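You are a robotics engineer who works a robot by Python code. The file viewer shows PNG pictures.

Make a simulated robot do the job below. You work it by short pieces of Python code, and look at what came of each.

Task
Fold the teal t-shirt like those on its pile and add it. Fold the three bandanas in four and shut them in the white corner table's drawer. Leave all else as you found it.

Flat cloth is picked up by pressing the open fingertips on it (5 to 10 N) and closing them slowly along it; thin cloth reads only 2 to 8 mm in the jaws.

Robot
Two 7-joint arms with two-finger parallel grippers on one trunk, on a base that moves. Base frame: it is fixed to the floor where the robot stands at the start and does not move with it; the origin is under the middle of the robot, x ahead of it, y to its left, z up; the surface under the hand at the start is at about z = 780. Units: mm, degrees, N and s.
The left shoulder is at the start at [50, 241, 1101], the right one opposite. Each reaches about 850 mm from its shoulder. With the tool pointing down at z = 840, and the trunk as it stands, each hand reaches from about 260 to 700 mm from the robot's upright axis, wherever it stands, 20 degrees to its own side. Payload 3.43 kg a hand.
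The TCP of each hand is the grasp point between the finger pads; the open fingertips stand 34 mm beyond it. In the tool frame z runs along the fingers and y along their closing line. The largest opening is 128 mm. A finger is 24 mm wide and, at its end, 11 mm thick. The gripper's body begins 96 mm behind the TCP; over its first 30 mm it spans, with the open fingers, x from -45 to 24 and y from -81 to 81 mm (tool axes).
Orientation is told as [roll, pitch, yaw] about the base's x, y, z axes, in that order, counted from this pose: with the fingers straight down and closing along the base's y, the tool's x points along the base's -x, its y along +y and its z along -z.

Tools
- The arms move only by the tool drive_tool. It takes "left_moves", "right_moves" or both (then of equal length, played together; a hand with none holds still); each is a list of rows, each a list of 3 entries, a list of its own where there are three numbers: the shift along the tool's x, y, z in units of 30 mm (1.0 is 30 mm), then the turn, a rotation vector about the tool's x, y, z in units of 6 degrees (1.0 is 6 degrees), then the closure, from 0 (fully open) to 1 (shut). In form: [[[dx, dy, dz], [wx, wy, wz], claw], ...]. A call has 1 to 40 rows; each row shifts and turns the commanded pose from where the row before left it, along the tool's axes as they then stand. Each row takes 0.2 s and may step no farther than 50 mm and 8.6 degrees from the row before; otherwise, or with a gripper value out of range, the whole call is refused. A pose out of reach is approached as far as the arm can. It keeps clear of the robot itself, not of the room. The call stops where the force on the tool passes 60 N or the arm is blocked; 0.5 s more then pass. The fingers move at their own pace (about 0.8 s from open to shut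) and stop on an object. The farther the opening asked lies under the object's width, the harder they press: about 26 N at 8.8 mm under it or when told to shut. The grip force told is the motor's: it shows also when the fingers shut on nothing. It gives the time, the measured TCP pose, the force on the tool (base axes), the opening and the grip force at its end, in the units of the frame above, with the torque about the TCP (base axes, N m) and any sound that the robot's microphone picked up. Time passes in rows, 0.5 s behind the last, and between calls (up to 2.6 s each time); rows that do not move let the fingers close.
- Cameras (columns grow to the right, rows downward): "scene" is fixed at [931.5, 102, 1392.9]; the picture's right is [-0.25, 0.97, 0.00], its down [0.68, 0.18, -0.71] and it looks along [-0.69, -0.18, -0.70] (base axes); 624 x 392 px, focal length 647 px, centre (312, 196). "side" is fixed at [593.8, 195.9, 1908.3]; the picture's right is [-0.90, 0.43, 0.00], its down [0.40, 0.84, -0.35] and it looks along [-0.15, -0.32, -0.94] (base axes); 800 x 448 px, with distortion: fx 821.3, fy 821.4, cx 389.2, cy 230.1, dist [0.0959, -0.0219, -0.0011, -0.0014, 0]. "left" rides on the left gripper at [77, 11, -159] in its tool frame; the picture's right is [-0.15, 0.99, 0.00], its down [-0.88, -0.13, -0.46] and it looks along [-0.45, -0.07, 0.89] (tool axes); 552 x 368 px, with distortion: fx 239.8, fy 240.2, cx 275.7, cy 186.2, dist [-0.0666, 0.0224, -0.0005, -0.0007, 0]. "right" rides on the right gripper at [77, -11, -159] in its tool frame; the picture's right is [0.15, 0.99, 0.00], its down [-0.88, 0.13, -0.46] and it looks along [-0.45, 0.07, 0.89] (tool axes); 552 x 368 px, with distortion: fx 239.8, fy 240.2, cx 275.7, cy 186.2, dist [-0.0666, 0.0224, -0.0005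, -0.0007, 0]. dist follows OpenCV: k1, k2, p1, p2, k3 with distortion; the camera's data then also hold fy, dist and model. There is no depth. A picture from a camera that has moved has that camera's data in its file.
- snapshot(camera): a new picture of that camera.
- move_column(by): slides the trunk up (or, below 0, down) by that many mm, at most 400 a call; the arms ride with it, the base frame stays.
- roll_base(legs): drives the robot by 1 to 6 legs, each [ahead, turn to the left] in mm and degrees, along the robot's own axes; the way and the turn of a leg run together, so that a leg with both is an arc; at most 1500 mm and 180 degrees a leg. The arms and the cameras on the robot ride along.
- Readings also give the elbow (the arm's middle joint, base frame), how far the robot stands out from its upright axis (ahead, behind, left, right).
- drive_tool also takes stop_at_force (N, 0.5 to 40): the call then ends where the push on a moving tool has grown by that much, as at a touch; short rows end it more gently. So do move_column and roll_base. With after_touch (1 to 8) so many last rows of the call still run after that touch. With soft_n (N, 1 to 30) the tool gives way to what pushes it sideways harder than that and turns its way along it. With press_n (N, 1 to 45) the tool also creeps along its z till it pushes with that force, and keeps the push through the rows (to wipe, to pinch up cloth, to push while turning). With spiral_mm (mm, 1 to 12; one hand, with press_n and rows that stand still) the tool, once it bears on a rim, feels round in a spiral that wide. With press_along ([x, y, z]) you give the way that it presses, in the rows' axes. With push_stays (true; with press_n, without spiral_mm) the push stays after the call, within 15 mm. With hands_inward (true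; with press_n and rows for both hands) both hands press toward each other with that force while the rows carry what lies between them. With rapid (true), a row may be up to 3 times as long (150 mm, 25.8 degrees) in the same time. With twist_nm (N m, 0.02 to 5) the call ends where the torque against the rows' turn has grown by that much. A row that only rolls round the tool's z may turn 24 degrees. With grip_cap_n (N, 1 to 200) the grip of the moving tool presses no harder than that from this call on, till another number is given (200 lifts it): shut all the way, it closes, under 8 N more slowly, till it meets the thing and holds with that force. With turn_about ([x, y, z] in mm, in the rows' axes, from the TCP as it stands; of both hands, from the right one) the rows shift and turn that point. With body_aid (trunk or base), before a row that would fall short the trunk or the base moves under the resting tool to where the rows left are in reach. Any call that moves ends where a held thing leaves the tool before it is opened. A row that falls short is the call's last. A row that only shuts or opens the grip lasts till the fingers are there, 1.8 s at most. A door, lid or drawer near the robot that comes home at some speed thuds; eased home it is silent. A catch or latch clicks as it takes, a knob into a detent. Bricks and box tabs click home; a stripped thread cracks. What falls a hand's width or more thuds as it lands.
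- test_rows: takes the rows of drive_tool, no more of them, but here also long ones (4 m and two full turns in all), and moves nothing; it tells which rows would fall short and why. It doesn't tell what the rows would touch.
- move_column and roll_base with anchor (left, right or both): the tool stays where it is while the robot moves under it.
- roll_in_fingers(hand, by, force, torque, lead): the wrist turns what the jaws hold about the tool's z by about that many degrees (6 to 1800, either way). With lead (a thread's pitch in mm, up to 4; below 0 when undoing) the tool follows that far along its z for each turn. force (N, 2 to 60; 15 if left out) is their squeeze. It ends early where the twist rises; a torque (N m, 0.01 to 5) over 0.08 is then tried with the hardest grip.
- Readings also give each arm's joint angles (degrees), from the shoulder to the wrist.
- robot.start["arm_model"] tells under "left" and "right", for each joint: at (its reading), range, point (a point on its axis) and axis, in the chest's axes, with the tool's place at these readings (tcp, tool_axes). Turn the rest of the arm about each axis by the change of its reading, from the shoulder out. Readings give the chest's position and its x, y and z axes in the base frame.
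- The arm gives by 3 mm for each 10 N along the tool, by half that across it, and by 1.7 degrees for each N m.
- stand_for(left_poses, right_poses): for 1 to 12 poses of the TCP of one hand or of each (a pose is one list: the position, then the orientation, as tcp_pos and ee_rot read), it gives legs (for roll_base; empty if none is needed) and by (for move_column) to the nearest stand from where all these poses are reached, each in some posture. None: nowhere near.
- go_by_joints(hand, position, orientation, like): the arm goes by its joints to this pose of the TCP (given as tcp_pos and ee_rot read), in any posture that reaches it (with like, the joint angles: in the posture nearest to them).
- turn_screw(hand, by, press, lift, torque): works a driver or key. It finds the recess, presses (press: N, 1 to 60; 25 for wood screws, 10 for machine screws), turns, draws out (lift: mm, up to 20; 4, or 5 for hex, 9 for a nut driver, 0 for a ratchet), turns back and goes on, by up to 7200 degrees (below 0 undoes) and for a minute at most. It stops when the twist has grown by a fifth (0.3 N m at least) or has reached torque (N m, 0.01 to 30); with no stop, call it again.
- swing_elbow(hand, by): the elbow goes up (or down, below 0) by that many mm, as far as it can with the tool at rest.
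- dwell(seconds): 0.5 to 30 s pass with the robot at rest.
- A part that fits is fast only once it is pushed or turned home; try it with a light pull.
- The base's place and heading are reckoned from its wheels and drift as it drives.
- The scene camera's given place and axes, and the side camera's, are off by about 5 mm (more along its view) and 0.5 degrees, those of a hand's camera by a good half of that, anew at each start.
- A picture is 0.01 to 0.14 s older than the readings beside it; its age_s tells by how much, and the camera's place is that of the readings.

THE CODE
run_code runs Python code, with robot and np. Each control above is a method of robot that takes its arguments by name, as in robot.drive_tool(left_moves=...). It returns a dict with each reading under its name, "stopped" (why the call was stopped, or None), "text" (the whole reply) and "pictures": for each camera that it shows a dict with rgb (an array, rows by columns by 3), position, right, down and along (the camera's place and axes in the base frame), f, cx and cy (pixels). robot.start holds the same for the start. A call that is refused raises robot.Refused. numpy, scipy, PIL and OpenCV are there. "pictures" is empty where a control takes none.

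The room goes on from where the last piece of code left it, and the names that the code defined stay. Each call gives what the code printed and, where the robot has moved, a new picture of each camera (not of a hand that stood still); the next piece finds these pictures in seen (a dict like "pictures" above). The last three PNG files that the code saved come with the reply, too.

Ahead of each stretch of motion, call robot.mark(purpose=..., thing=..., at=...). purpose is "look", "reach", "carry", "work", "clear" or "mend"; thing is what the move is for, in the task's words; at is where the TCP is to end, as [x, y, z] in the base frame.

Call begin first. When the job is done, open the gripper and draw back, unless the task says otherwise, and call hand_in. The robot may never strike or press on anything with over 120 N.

Request:
begin()

```text
The code runs in /workdir/runs/start0.
time: 0.0
left_tcp_pos: [410.3, 159.8, 927.6]
left_ee_rot: [0.0, 0.0, 0.1]
left_ft_force: [0.0, 0.0, 0.0]
left_wrist_torque: [0.0, 0.0, 0.0]
left_grip_width: 128.0
left_grasp_force: 0.1
left_joint angles: [95.5, 42.0, -84.7, 111.9, -82.8, 96.8, -109.4]
left_elbow: [292.0, 434.0, 1126.0]
right_tcp_pos: [361.6, -252.1, 1005.4]
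right_ee_rot: [0.0, 0.1, 0.0]
right_ft_force: [0.0, 0.0, 0.0]
right_wrist_torque: [0.0, 0.0, 0.0]
right_grip_width: 128.0
right_grasp_force: 0.1
right_joint angles: [123.6, 59.6, -100.9, 119.4, -66.4, 97.7, -120.2]
right_elbow: [197.0, -499.0, 1194.0]
trunk travel left (down, up): [-272.0, 129.0]
robot x, y, heading: [2.4, -0.8, 0.0]
stands out: [460.0, 280.0, 500.0, 560.0]
chest position: [-0.0, -0.0, 1100.6]
chest axes: [[1.0, 0.0, 0.0], [0.0, 1.0, 0.0], [0.0, 0.0, 1.0]]
at 0 s; pictures: scene, right, left, side
```

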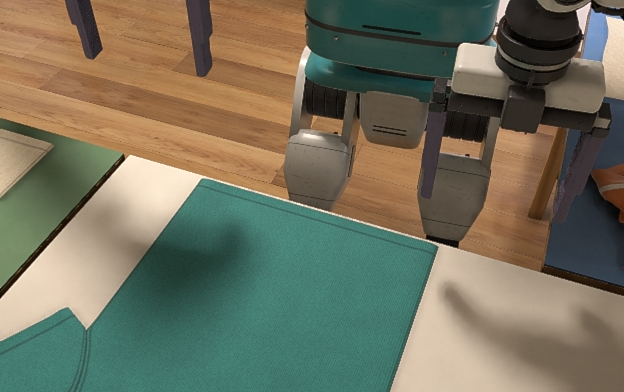

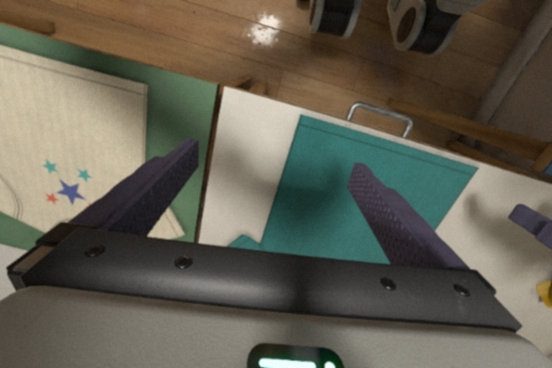

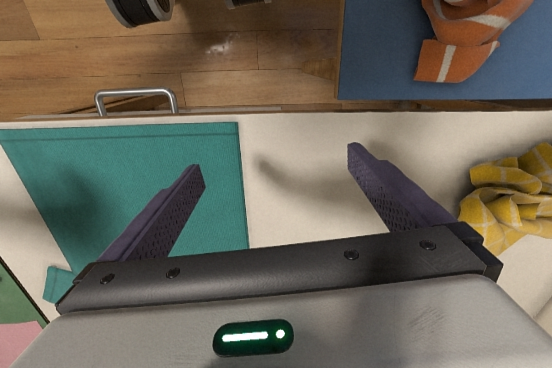

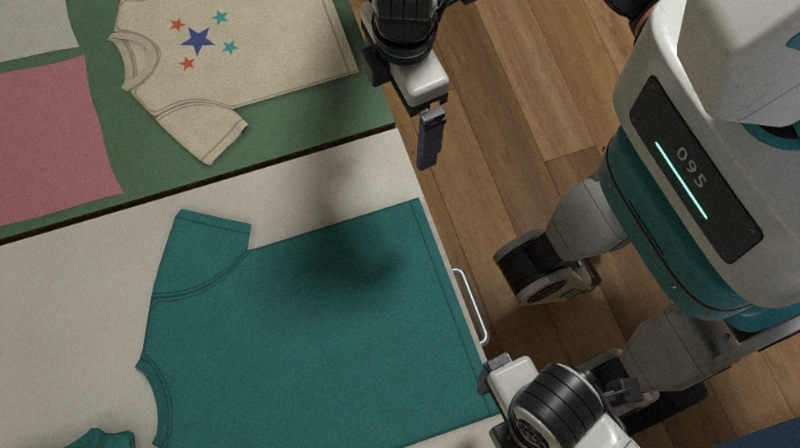

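```python
import numpy as np, cv2, os
from PIL import Image
print(robot.start.keys())
print(robot.start['text'])
print(robot.start['arm_model'])
for k,v in robot.start['pictures'].items():
    print(k,{a:(b if a!='rgb' else b.shape) for a,b in v.items()})
print([m for m in dir(robot) if not m.startswith('_')])
def save(p,name,s=2,crop=None):
    im=p['rgb'] if isinstance(p,dict) else p
    if crop: im=im[crop[1]:crop[3],crop[0]:crop[2]]
    Image.fromarray(np.asarray(im,np.uint8)).resize((int(im.shape[1]*s),int(im.shape[0]*s)),Image.LANCZOS).save(name)
P0=robot.start['pictures']
save(P0['left'],'l.png',2.5);save(P0['right'],'r.png',2.5);save(P0['side'],'s.png',2)
```

```text
dict_keys(['stopped', 'text', 'time', 'left_tcp_pos', 'left_ee_rot', 'left_ft_force', 'left_wrist_torque', 'left_grip_width', 'left_grasp_force', 'left_joint angles', 'left_elbow', 'right_tcp_pos', 'right_ee_rot', 'right_ft_force', 'right_wrist_torque', 'right_grip_width', 'right_grasp_force', 'right_joint angles', 'right_elbow', 'trunk travel left (down, up)', 'robot x, y, heading', 'stands out', 'chest position', 'chest axes', 'pictures', 'arm_model'])
time: 0.0
left_tcp_pos: [410.3, 159.8, 927.6]
left_ee_rot: [0.0, 0.0, 0.1]
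left_ft_force: [0.0, 0.0, 0.0]
left_wrist_torque: [0.0, 0.0, 0.0]
left_grip_width: 128.0
left_grasp_force: 0.1
left_joint angles: [95.5, 42.0, -84.7, 111.9, -82.8, 96.8, -109.4]
left_elbow: [292.0, 434.0, 1126.0]
right_tcp_pos: [361.6, -252.1, 1005.4]
right_ee_rot: [0.0, 0.1, 0.0]
right_ft_force: [0.0, 0.0, 0.0]
right_wrist_torque: [0.0, 0.0, 0.0]
right_grip_width: 128.0
right_grasp_force: 0.1
right_joint angles: [123.6, 59.6, -100.9, 119.4, -66.4, 97.7, -120.2]
right_elbow: [197.0, -499.0, 1194.0]
trunk travel left (down, up): [-272.0, 129.0]
robot x, y, heading: [2.4, -0.8, 0.0]
stands out: [460.0, 280.0, 500.0, 560.0]
chest position: [-0.0, -0.0, 1100.6]
chest axes: [[1.0, 0.0, 0.0], [0.0, 1.0, 0.0], [0.0, 0.0, 1.0]]
{'left': {'at': [95.46, 42.01, -84.66, 111.93, -82.84, 96.77, -109.4], 'range': [[-66.0, 170.0], [-23.0, 147.0], [-147.0, 147.0], [2.0, 144.0], [-164.0, 164.0], [-115.0, 115.0], [-172.0, 172.0]], 'point': [[50.0, 176.7, 0.0], [50.0, 241.1, 0.0], [118.8, 303.4, 6.6], [292.4, 433.8, 25.0], [342.8, 350.8, 38.9], [410.3, 159.9, 63.0], [410.3, 159.8, 8.0]], 'axis': [[0.0, -1.0, 0.0], [-0.0951, 0.0, 0.9955], [-0.7396, -0.6693, -0.0707], [0.1567, -0.0692, -0.9852], [-0.3309, 0.9362, -0.1184], [0.9428, 0.3332, 0.0001], [-0.0002, 0.0004, 1.0]], 'slides': [False, False, False, False, False, False, False], 'tcp': [410.3, 159.8, -173.0], 'tool_axes': [[-1.0, -0.0012, -0.0002], [-0.0012, 1.0, -0.0004], [0.0002, -0.0004, -1.0]]}, 'right': {'at': [123.59, 59.63, -100.94, 119.42, -66.4, 97.69, -120.21], 'range': [[-66.0, 170.0], [-23.0, 147.0], [-147.0, 147.0], [2.0, 144.0], [-164.0, 164.0], [-115.0, 115.0], [-172.0, 172.0]], 'point': [[50.0, -176.8, 0.0], [50.0, -241.2, 0.0], [89.2, -321.4, 26.0], [196.8, -498.7, 92.9], [260.0, -426.7, 113.6], [361.8, -252.0, 140.8], [361.8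, -252.0, 85.8]], 'axis': [[0.0, -1.0, 0.0], [0.5532, 0.0, -0.833], [0.4211, -0.8628, 0.2797], [-0.4067, 0.096, 0.9085], [0.4993, 0.8562, 0.1331], [-0.8639, 0.5037, 0.0006], [-0.0009, -0.0003, -1.0]], 'slides': [False, False, False, False, False, False, False], 'tcp': [361.6, -252.1, -95.2], 'tool_axes': [[-1.0, 0.0007, 0.0009], [0.0007, 1.0, -0.0003], [-0.0009, -0.0003, -1.0]]}}
scene {'position': array([ 931.5,  102. , 1392.9]), 'right': array([-0.2491,  0.9685,  0.    ]), 'down': array([ 0.6826,  0.1755, -0.7094]), 'along': array([-0.687 , -0.1767, -0.7048]), 'f': 646.9, 'cx': 312.0, 'cy': 196.0, 'age_s': 0.067, 'rgb': (392, 624, 3)}
right {'position': array([ 284.1, -263.6, 1164.6]), 'right': array([-1.470e-01,  9.891e-01, -5.000e-04]), 'down': array([0.8805, 0.1311, 0.4555]), 'along': array([ 0.4505,  0.0665, -0.8903]), 'f': 239.8, 'cx': 275.7, 'cy': 186.2, 'fy': 240.2, 'dist': array([-0.0666,  0.0224, -0.0005, -0.0007,  0.    ]), 'model': 'radial', 'age_s': 0.016, 'rgb': (368, 552, 3)}
left {'position': array([ 332.8,  171.6, 1088.3]), 'right': array([ 1.440e-01,  9.896e-01, -7.000e-04]), 'down': array([ 0.8803, -0.1279,  0.4569]), 'along': array([ 0.452 , -0.0663, -0.8896]), 'f': 239.8, 'cx': 275.7, 'cy': 186.2, 'fy': 240.2, 'dist': array([-0.0666,  0.0224, -0.0005, -0.0007,  0.    ]), 'model': 'radial', 'age_s': 0.027, 'rgb': (368, 552, 3)}
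side {'position': array([ 593.8,  195.9, 1908.3]), 'right': array([-0.9034,  0.4288,  0.    ]), 'down': array([ 0.4009,  0.8447, -0.3545]), 'along': array([-0.152 , -0.3203, -0.935 ]), 'f': 821.3, 'cx': 389.2, 'cy': 230.1, 'fy': 821.4, 'dist': array([ 0.0959, -0.0219, -0.0011, -0.0014,  0.    ]), 'model': 'radial', 'age_s': 0.072, 'rgb': (448, 800, 3)}
['Refused', 'start']
at 0 s; pictures: l.png, r.png, s.png
```

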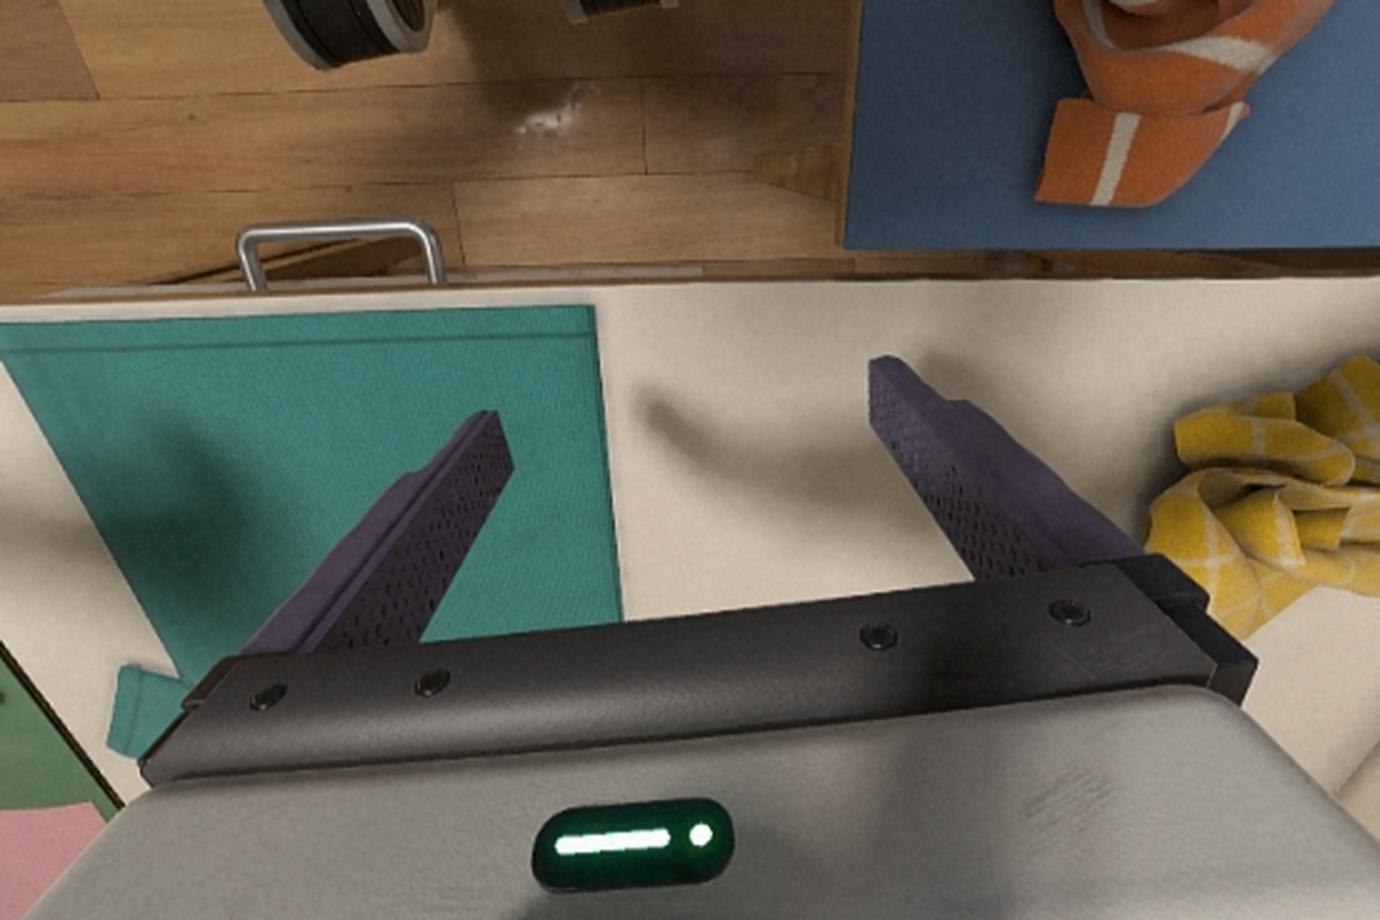

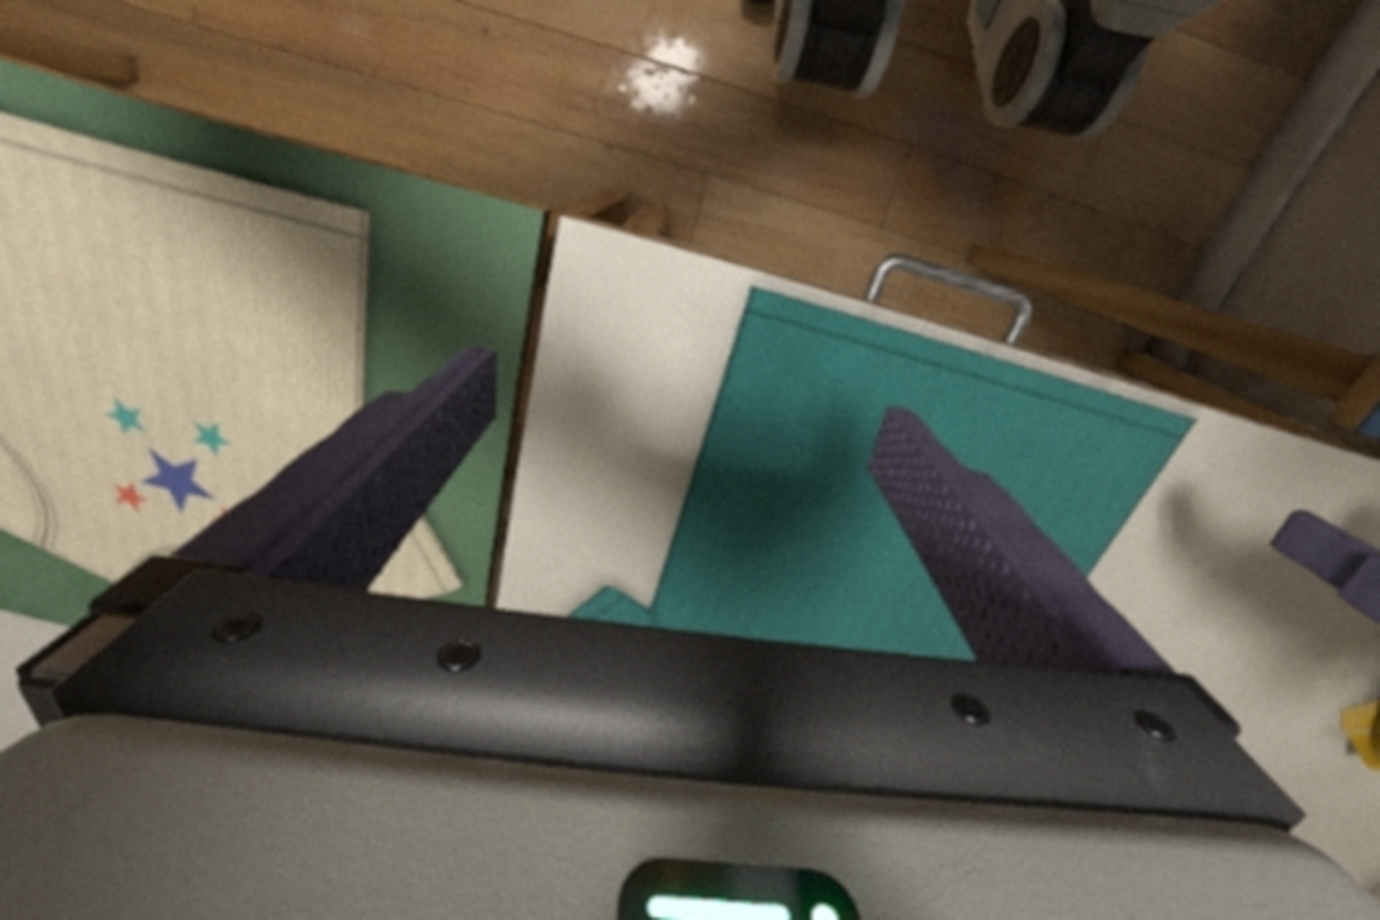

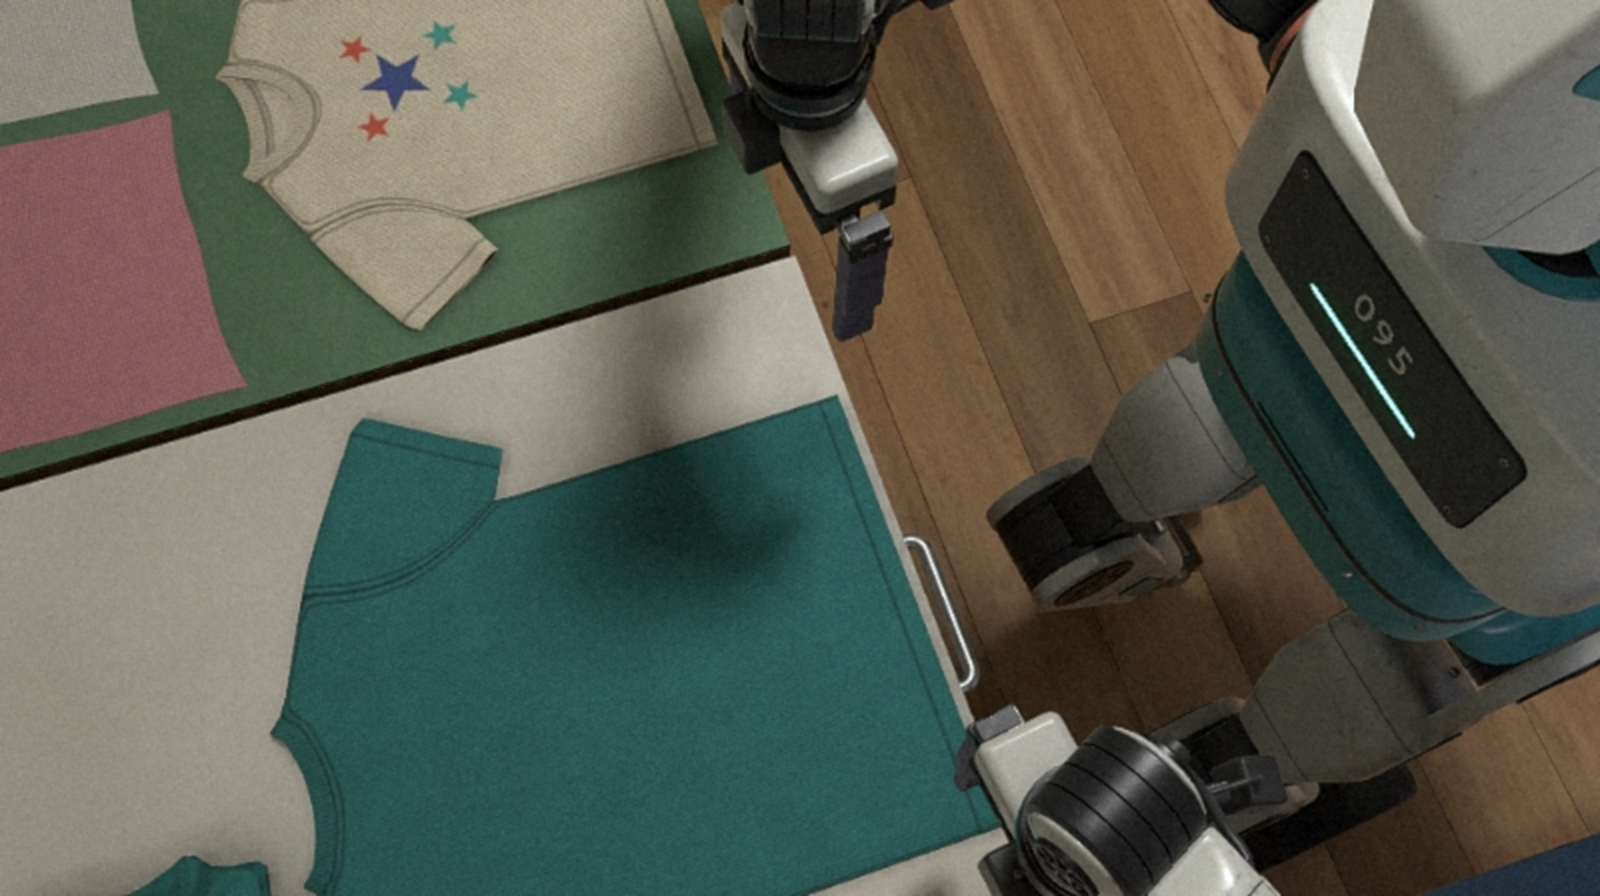

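```python
from scipy.spatial.transform import Rotation as Rot
def K_of(p): return np.array([[p['f'],0,p['cx']],[0,p.get('fy',p['f']),p['cy']],[0,0,1.]])
def D_of(p): return np.array(p.get('dist',np.zeros(5)),float)
def Rc(p): return np.array([p['right'],p['down'],p['along']],float)
def ray(p,u,v):
    n=cv2.undistortPointsIter(np.array([[[u,v]]],float),K_of(p),D_of(p),None,None,(3,100,1e-9))[0,0]
    d=Rc(p).T@np.array([n[0],n[1],1.]);return np.array(p['position'],float),d/np.linalg.norm(d)
def px2(p,u,v,z=780.):
    o,d=ray(p,u,v);return o+d*(z-o[2])/d[2]
def proj(p,X):
    X=np.atleast_2d(np.array(X,float));c=(X-p['position'])@Rc(p).T
    x=c[:,0]/c[:,2];y=c[:,1]/c[:,2];k1,k2,p1,p2,k3=D_of(p);r2=x*x+y*y
    f=1+k1*r2+k2*r2*r2+k3*r2**3
    xd=x*f+2*p1*x*y+p2*(r2+2*x*x);yd=y*f+p1*(r2+2*y*y)+2*p2*x*y
    uv=np.c_[p['f']*xd+p['cx'],p.get('fy',p['f'])*yd+p['cy']]
    uv[(c[:,2]<=1)|(r2>3.0)]=-1e4
    return uv
def tri(*obs):
    A=np.zeros((3,3));b=np.zeros(3);rs=[]
    for p,u,v in obs:
        o,d=ray(p,u,v);M=np.eye(3)-np.outer(d,d);A+=M;b+=M@o;rs.append((o,M))
    X=np.linalg.solve(A,b);return X,[np.linalg.norm(M@(X-o)) for o,M in rs]
def top(p,xr,yr,z=780.,s=1.0,grid=100,name=None):
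    # up = +x, left = +y
    xs=np.arange(xr[1],xr[0],-1/s);ys=np.arange(yr[1],yr[0],-1/s)
    Y,X=np.meshgrid(ys,xs);uv=proj(p,np.c_[X.ravel(),Y.ravel(),np.full(X.size,z)]).astype(np.float32)
    im=cv2.remap(np.asarray(p['rgb'],np.uint8),uv[:,0].reshape(X.shape),uv[:,1].reshape(X.shape),cv2.INTER_CUBIC)
    im=np.ascontiguousarray(im)
    if grid:
        ov=im.copy()
        for x in range(int(np.ceil(xr[0]/grid))*grid,int(xr[1])+1,grid):
            r=int(round((xr[1]-x)*s));cv2.line(ov,(0,r),(im.shape[1],r),(255,255,0),1)
        for y in range(int(np.ceil(yr[0]/grid))*grid,int(yr[1])+1,grid):
            c=int(round((yr[1]-y)*s));cv2.line(ov,(c,0),(c,im.shape[0]),(255,255,0),1)
        im=cv2.addWeighted(ov,0.35,im,0.65,0)
        for x in range(int(np.ceil(xr[0]/grid))*grid,int(xr[1])+1,grid):
            r=int(round((xr[1]-x)*s));cv2.putText(im,str(x),(2,r-2),0,0.45,(255,60,255),1)
        for y in range(int(np.ceil(yr[0]/grid))*grid,int(yr[1])+1,grid):
            c=int(round((yr[1]-y)*s));cv2.putText(im,str(y),(c+2,12),0,0.45,(255,60,255),1)
    if name: Image.fromarray(im).save(name)
    return im
top(P0['side'],(0,1300),(-800,500),name='a.png',s=0.9)
top(P0['left'],(-100,1000),(-600,900),name='b.png',s=0.9)
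top(P0['right'],(-100,1000),(-1000,500),name='c.png',s=0.9)
print(tri((P0['side'],418.5,198),(P0['scene'],202,179),(P0['right'],301,115)))
print(tri((P0['scene'],437.5,245.5),(P0['left'],237.5,122),(P0['right'],478,168)))
print(tri((P0['side'],396,128),(P0['scene'],130,155),(P0['right'],224,86)))
```

```text
(array([ 347.51820767, -211.65482291,  785.47946326]), [np.float64(5.077816283106166), np.float64(7.7510449243826365), np.float64(2.9888242957314453)])
(array([388.15760201, 117.45843629, 786.76955346]), [np.float64(4.45138424655042), np.float64(3.1122980137089047), np.float64(2.675023831223905)])
(array([ 324.25960389, -332.05464983,  783.01468912]), [np.float64(6.868397887023898), np.float64(8.888795543422887), np.float64(3.89371506284291)])
at 0 s; pictures: a.png, b.png, c.png
```

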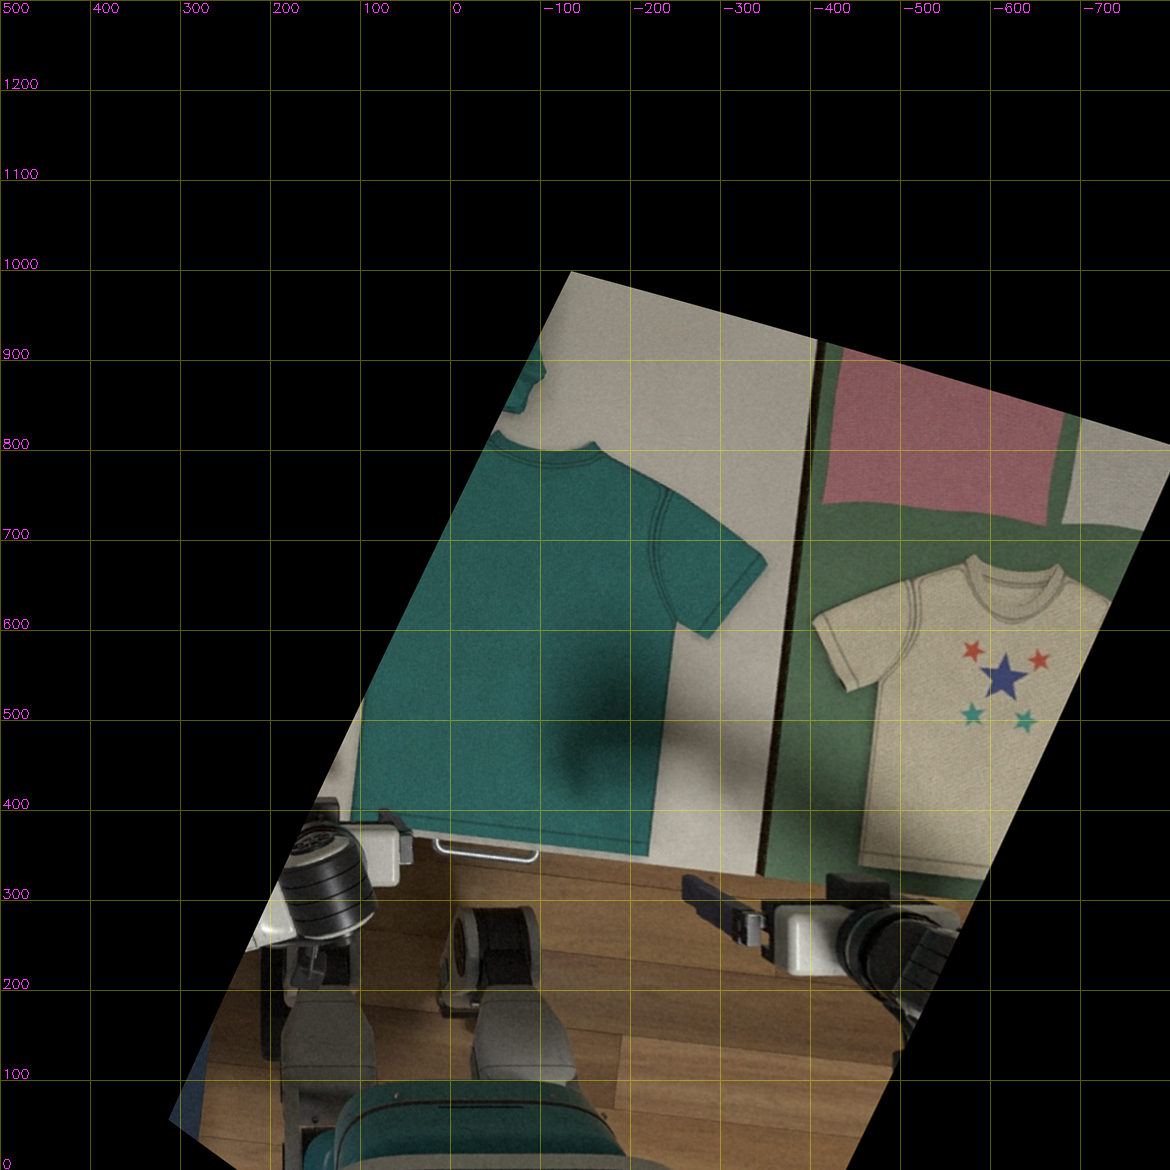

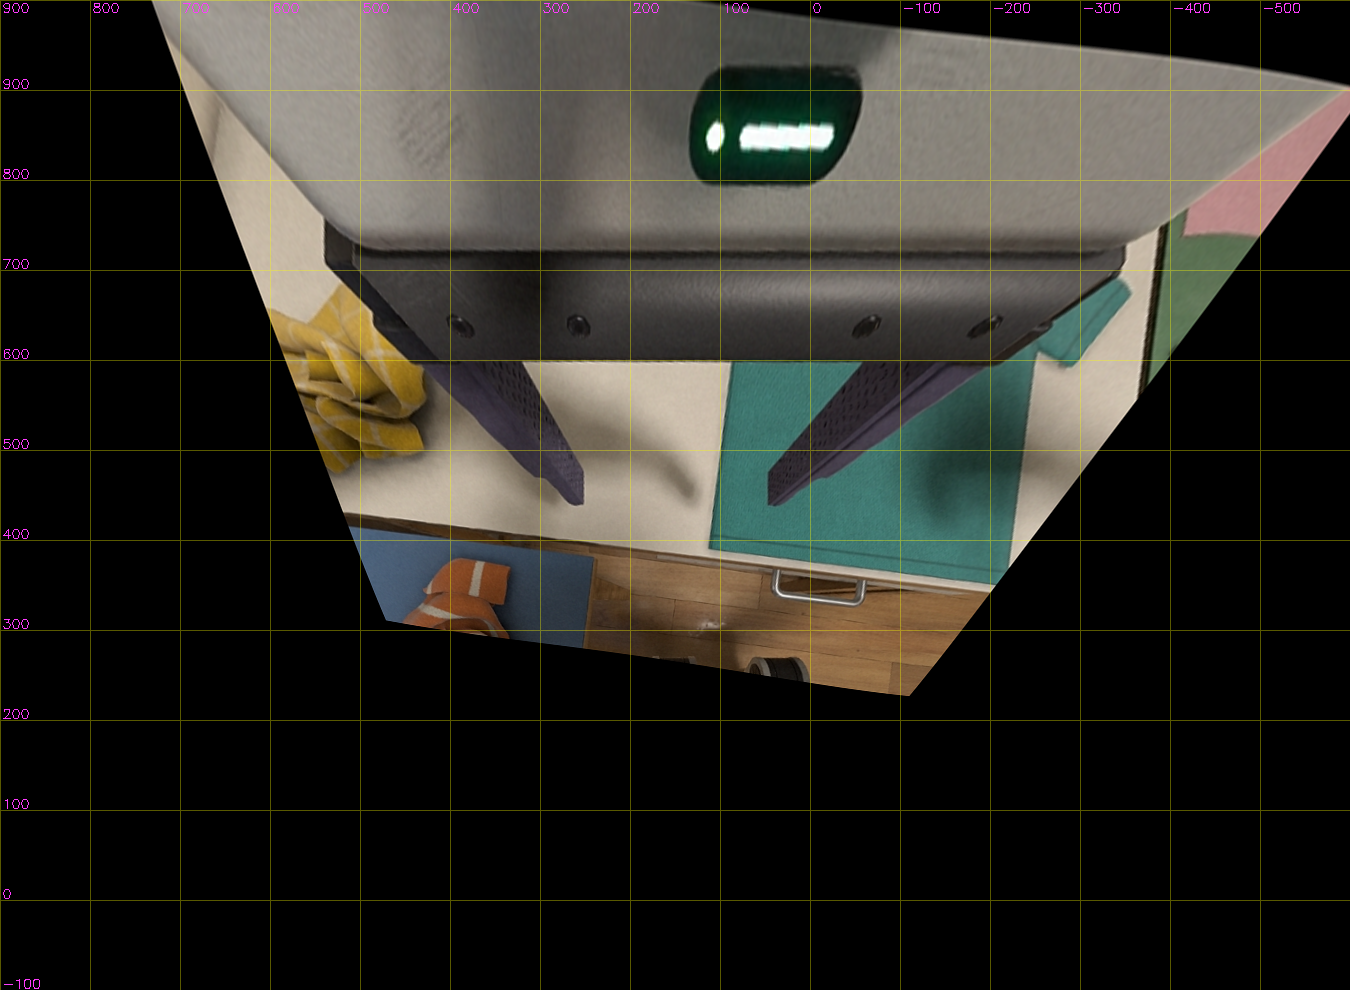

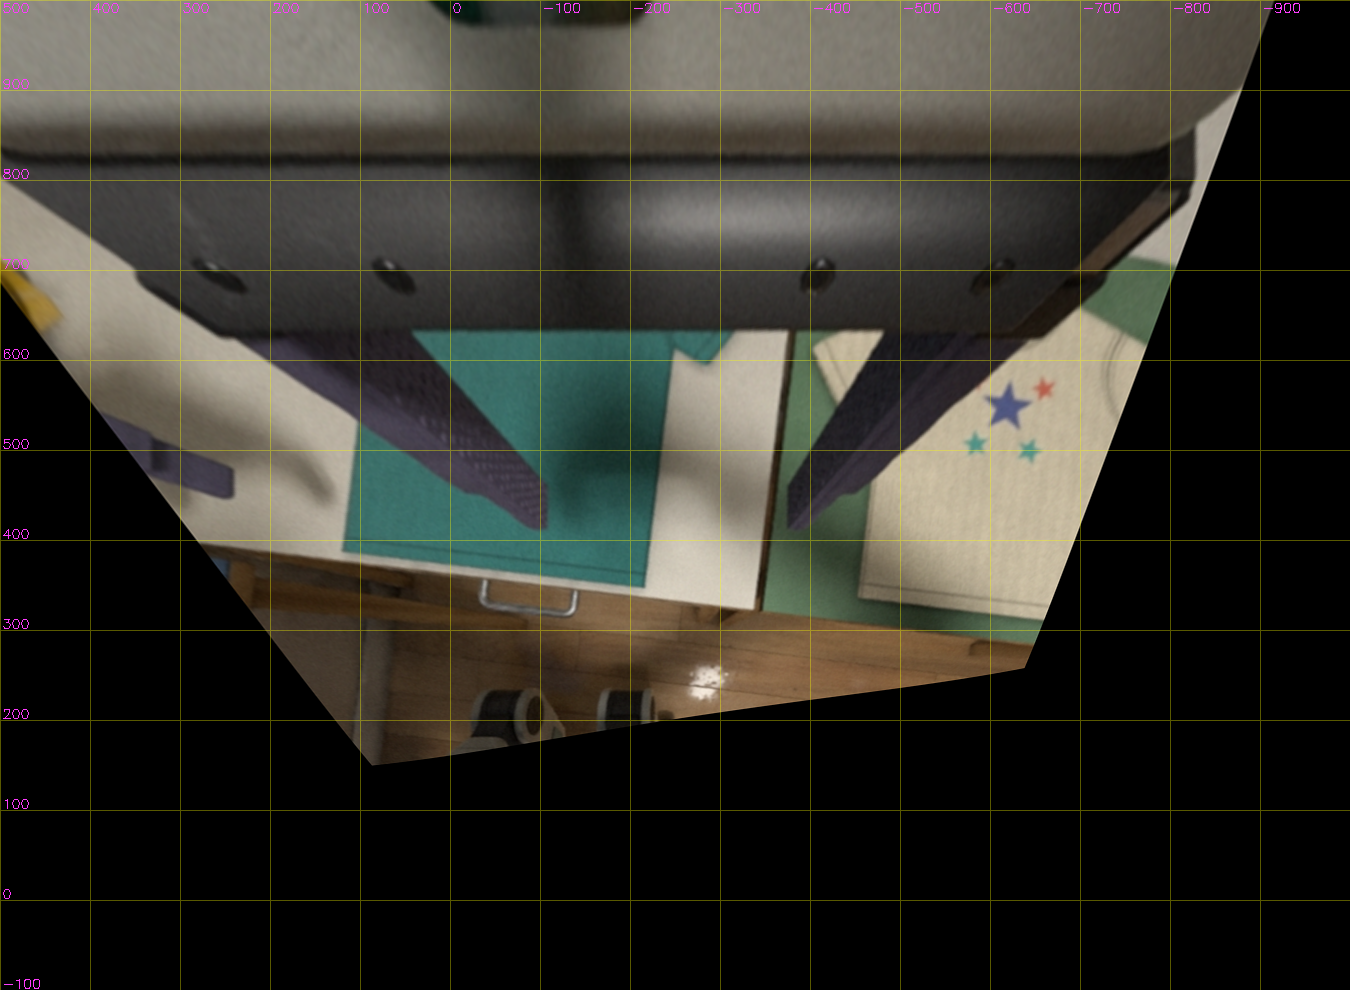

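```python
R0=np.diag([-1.,1,-1])
def RM(rpy): return Rot.from_euler('xyz',rpy,degrees=True).as_matrix()@R0
def RPY(R): return Rot.from_matrix(R@R0.T).as_euler('xyz',degrees=True)
S={'r':robot.start}
CL={'left':0.,'right':0.}
def upd(r):
    if 'left_tcp_pos' in r: S['r']=r
    return r
def pose(h): return np.array(S['r'][h+'_tcp_pos'],float),RM(S['r'][h+'_ee_rot'])
def show(r=None):
    r=r or S['r']
    print('t',r.get('time'),'stopped:',r.get('stopped'),'base',r.get('robot x, y, heading'),'chest',r.get('chest position'))
    for h in('left','right'):
        print(' ',h,r[h+'_tcp_pos'],r[h+'_ee_rot'],'F',r[h+'_ft_force'],'w',r[h+'_grip_width'],'gf',r[h+'_grasp_force'],'q',r[h+'_joint angles'],'el',r[h+'_elbow'])
    for l in r['text'].split('\n'):
        k=l.split(':')[0]
        if not(k.startswith('left_') or k.startswith('right_') or k in('time','robot x, y, heading','chest position','chest axes','stands out','trunk travel left (down, up)')): print('  >',l)
def asR(o): 
    o=np.array(o,float);return o if o.shape==(3,3) else RM(o)
def seg(a,b,n):
    # a,b=(p,R,claw)
    w=Rot.from_matrix(a[1].T@b[1]).as_rotvec()
    return [(a[0]+(b[0]-a[0])*t,a[1]@Rot.from_rotvec(w*t).as_matrix(),a[2]+(b[2]-a[2])*t) for t in np.arange(1,n+1)/n]
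def nst(a,b,step,ang):
    return max(1,int(np.ceil(max(np.linalg.norm(b[0]-a[0])/step,np.degrees(Rot.from_matrix(a[1].T@b[1]).magnitude())/ang)-1e-6)))
def torows(st,ps):
    rows=[];p,R=st[0],st[1]
    for q,Q,c in ps:
        rows.append([list(map(float,R.T@(q-p)/30)),list(map(float,np.degrees(Rot.from_matrix(R.T@Q).as_rotvec())/6)),float(np.clip(c,0,1))]);p,R=q,Q
    return rows
def plan(left=None,right=None,step=40,ang=8,start=None):
    W={h:w for h,w in(('left',left),('right',right)) if w}
    cur={h:((*pose(h),CL[h]) if not start else start[h]) for h in W};st=dict(cur);out={h:[] for h in W}
    for i in range(len(next(iter(W.values())))):
        nx={}
        for h in W:
            w=W[h][i]
            if w is None: nx[h]=cur[h];continue
            nx[h]=(cur[h][0] if w[0] is None else np.array(w[0],float),cur[h][1] if w[1] is None else asR(w[1]),cur[h][2] if len(w)<3 or w[2] is None else w[2])
        n=max(nst(cur[h],nx[h],step,ang) for h in W)
        for h in W:
            w=W[h][i]
            if w is not None and len(w)>3: n=max(n,w[3])
        for h in W: out[h]+=seg(cur[h],nx[h],n)
        cur=nx
    return {h+'_moves':torows(st[h],out[h]) for h in W}
def test(left=None,right=None,**k):
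    m=plan(left,right,**k);r=robot.test_rows(**m);print(len(next(iter(m.values()))),'rows:',r['text']);return r
def go(left=None,right=None,step=40,ang=8,quiet=False,**kw):
    m=plan(left,right,step,ang);n=len(next(iter(m.values())))
    assert n<=40,n
    r=upd(robot.drive_tool(**m,**kw))
    for k,v in m.items(): CL[k.split('_')[0]]=v[-1][2]
    if not quiet: show(r)
    return r
test(left=[([450,230,1230],[0,-40,20])],right=[([430,-260,1230],[0,-40,-20])])
```

```text
8 rows: every row is in reach
at 0 s; pictures: scene, side
```

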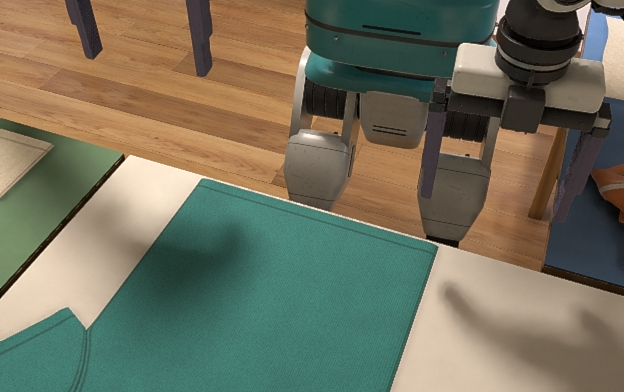

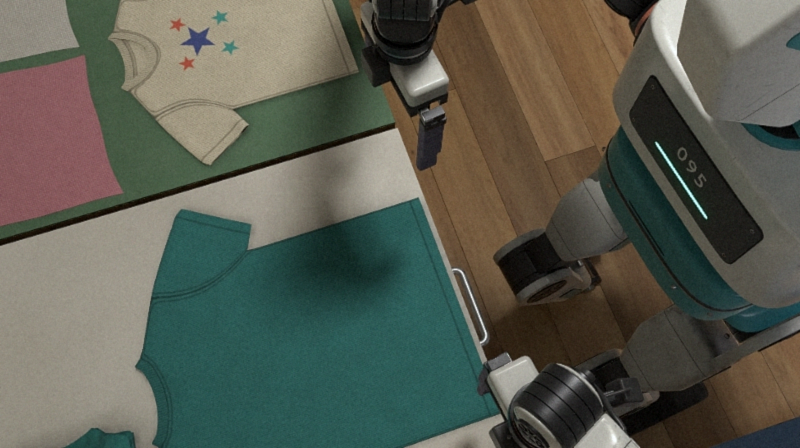

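```python
robot.mark(purpose="look",thing="the pile, the bandanas and the tables",at=[470,220,1230])
r=go(left=[([470,220,1230],[0,-32,22])],right=[([450,-270,1230],[0,-32,-30])])
P1=r['pictures'];print(P1.keys())
for h in('left','right'):
    if h not in P1: P1[h]=robot.snapshot(camera=h)['pictures'][h]
save(P1['left'],'l.png',2.5);save(P1['right'],'r.png',2.5)
```

```text
t 2.1 stopped: None base [2.4, -0.8, 0.0] chest [0.2, -0.1, 1100.8]
  left [470.5, 220.1, 1230.1] [0.0, -31.8, 22.1] F [0.5, -1.3, 0.5] w 128.0 gf 0.1 q [143.6, 35.8, -99.0, 91.5, -77.5, 104.0, -107.1] el [208.0, 407.0, 1311.0]
  right [449.7, -270.3, 1230.1] [-0.1, -31.9, -30.2] F [-0.9, 1.0, -1.5] w 128.0 gf 0.0 q [146.6, 41.5, -101.2, 95.0, -78.3, 108.3, -103.3] el [188.0, -432.0, 1303.0]
  > left joints allow a turn about the tool's z of: [60.0, -290.0]
  > right joints allow a turn about the tool's z of: [280.0, -70.0]
dict_keys([])
at 2 s; pictures: scene, right, left, side, l.png, r.png
```

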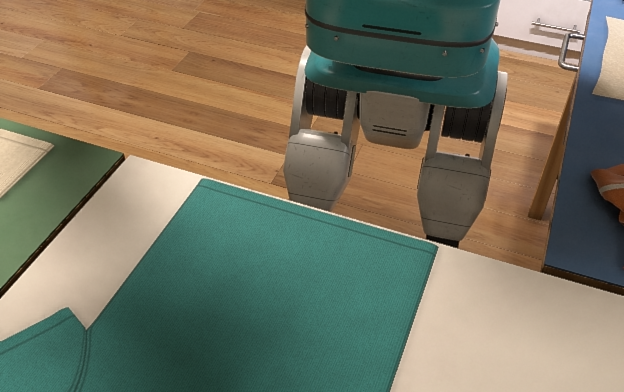

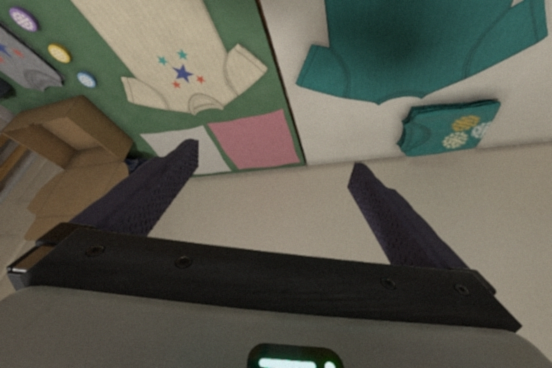

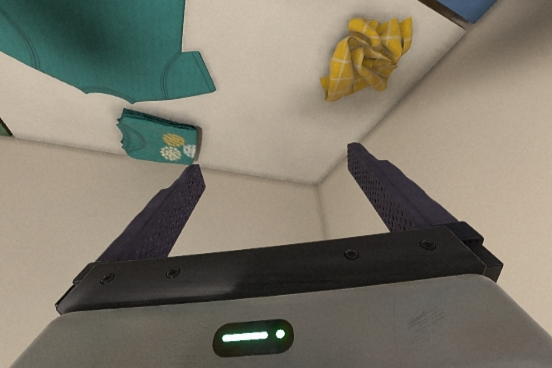

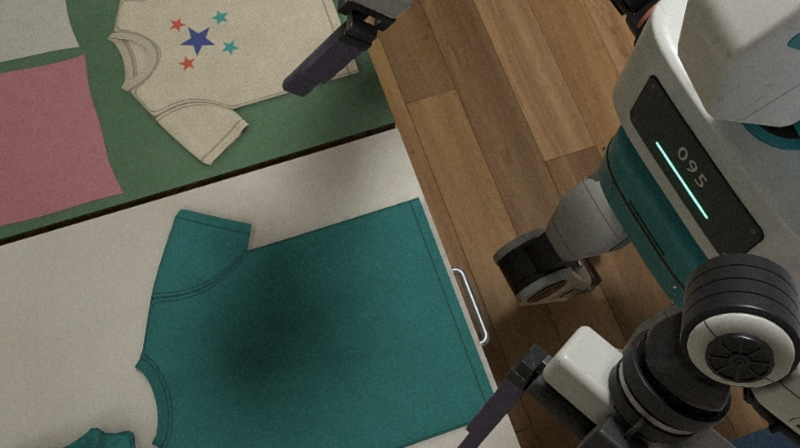

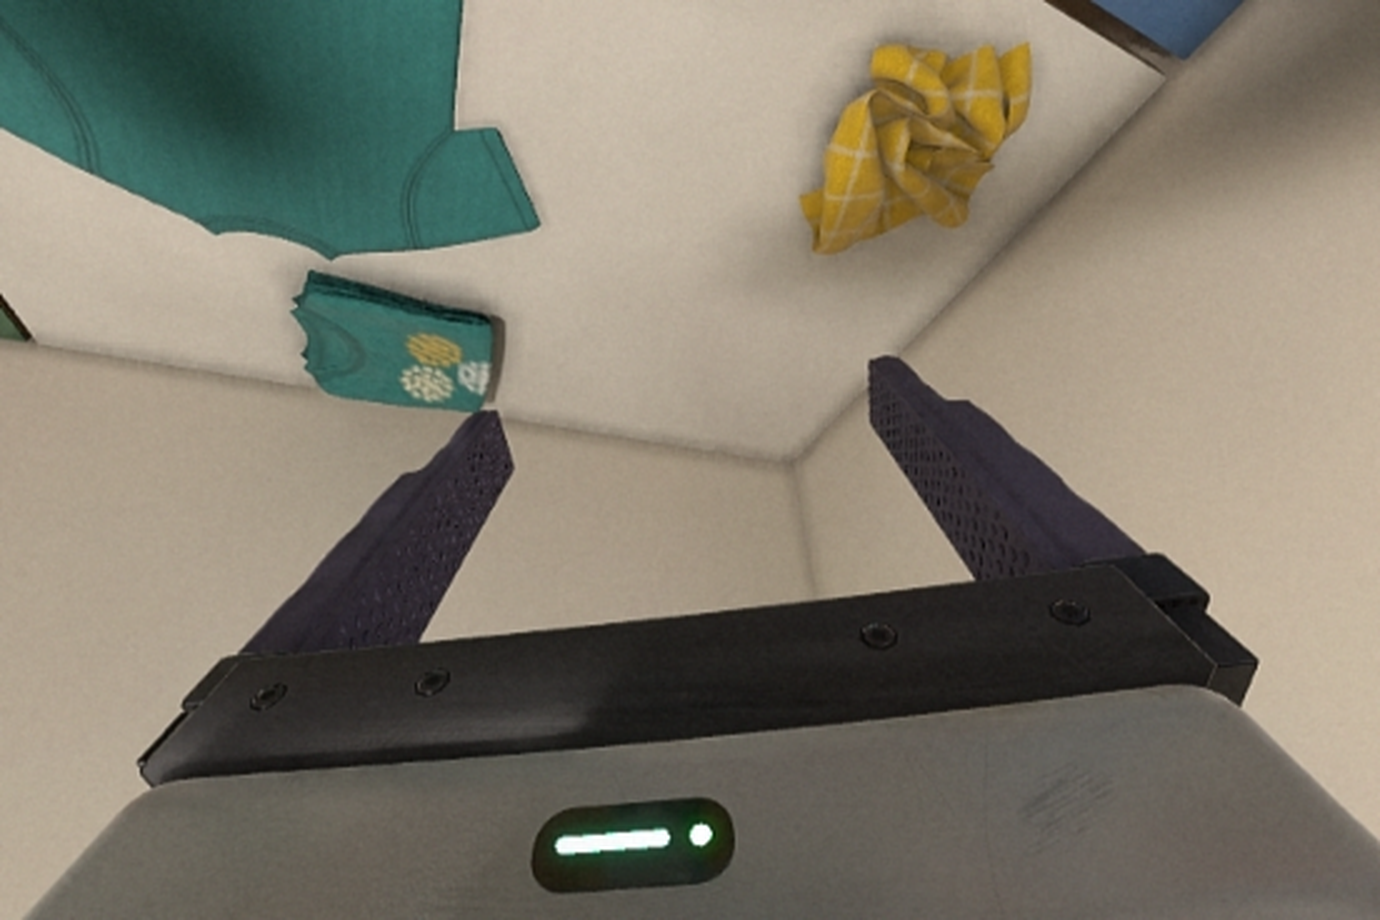

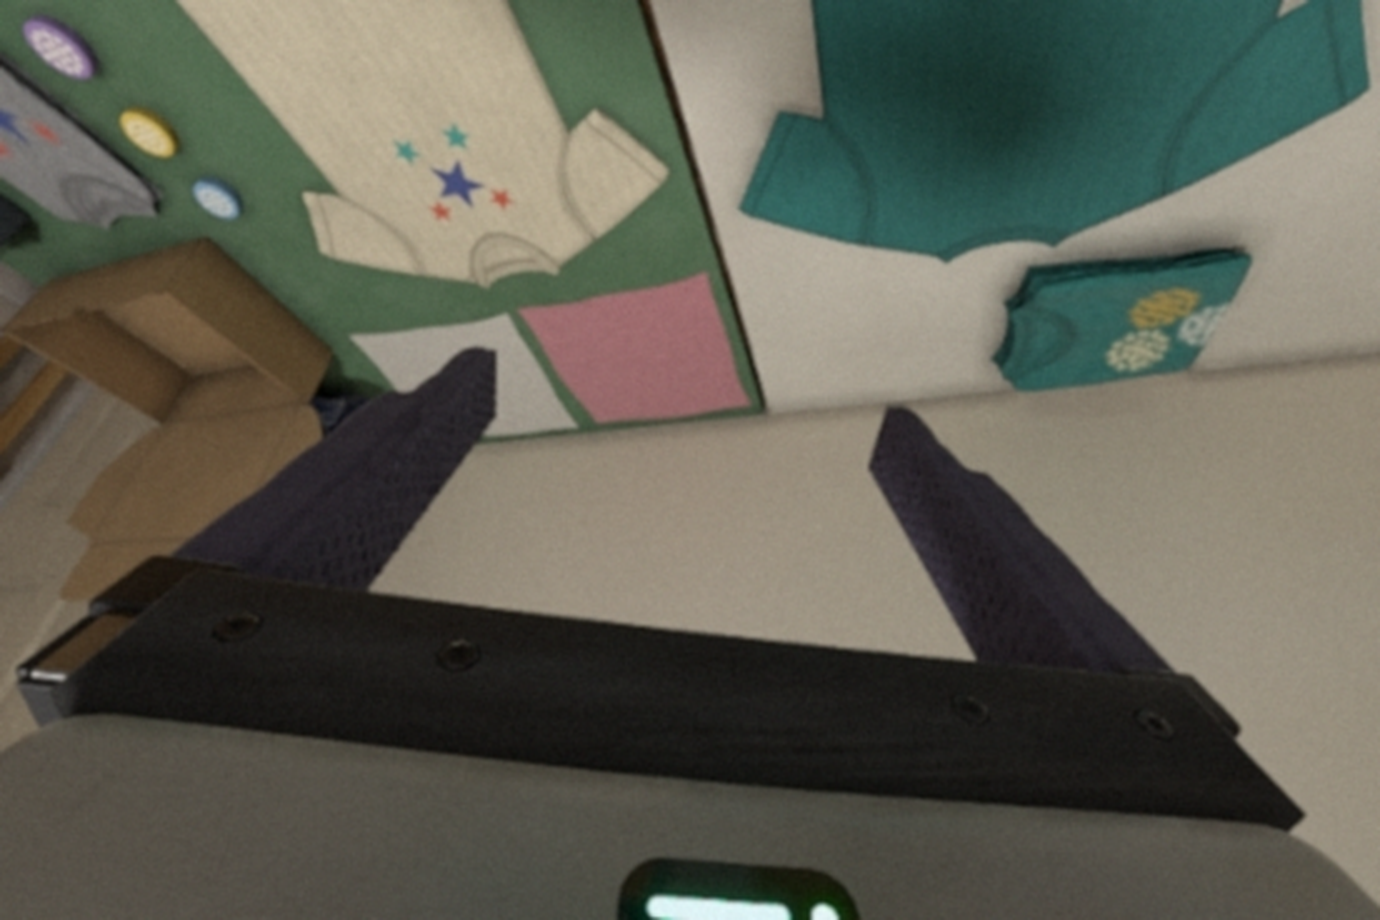

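```python
P1={k:v for k,v in seen.items()}
top(P1['left'],(300,1200),(-500,800),name='a.png',s=1.1)
top(P1['right'],(200,1200),(-1600,300),name='b.png',s=0.8)
a=Image.fromarray(P1['left']['rgb'][90:180,100:220]).resize((960,720),Image.BICUBIC)
b=Image.fromarray(P1['right']['rgb'][80:170,390:510]).resize((960,720),Image.BICUBIC)
c=Image.new('RGB',(1920,720));c.paste(a,(0,0));c.paste(b,(960,0));c.save('c.png')
```

```text
at 2 s; pictures: a.png, b.png, c.png
```

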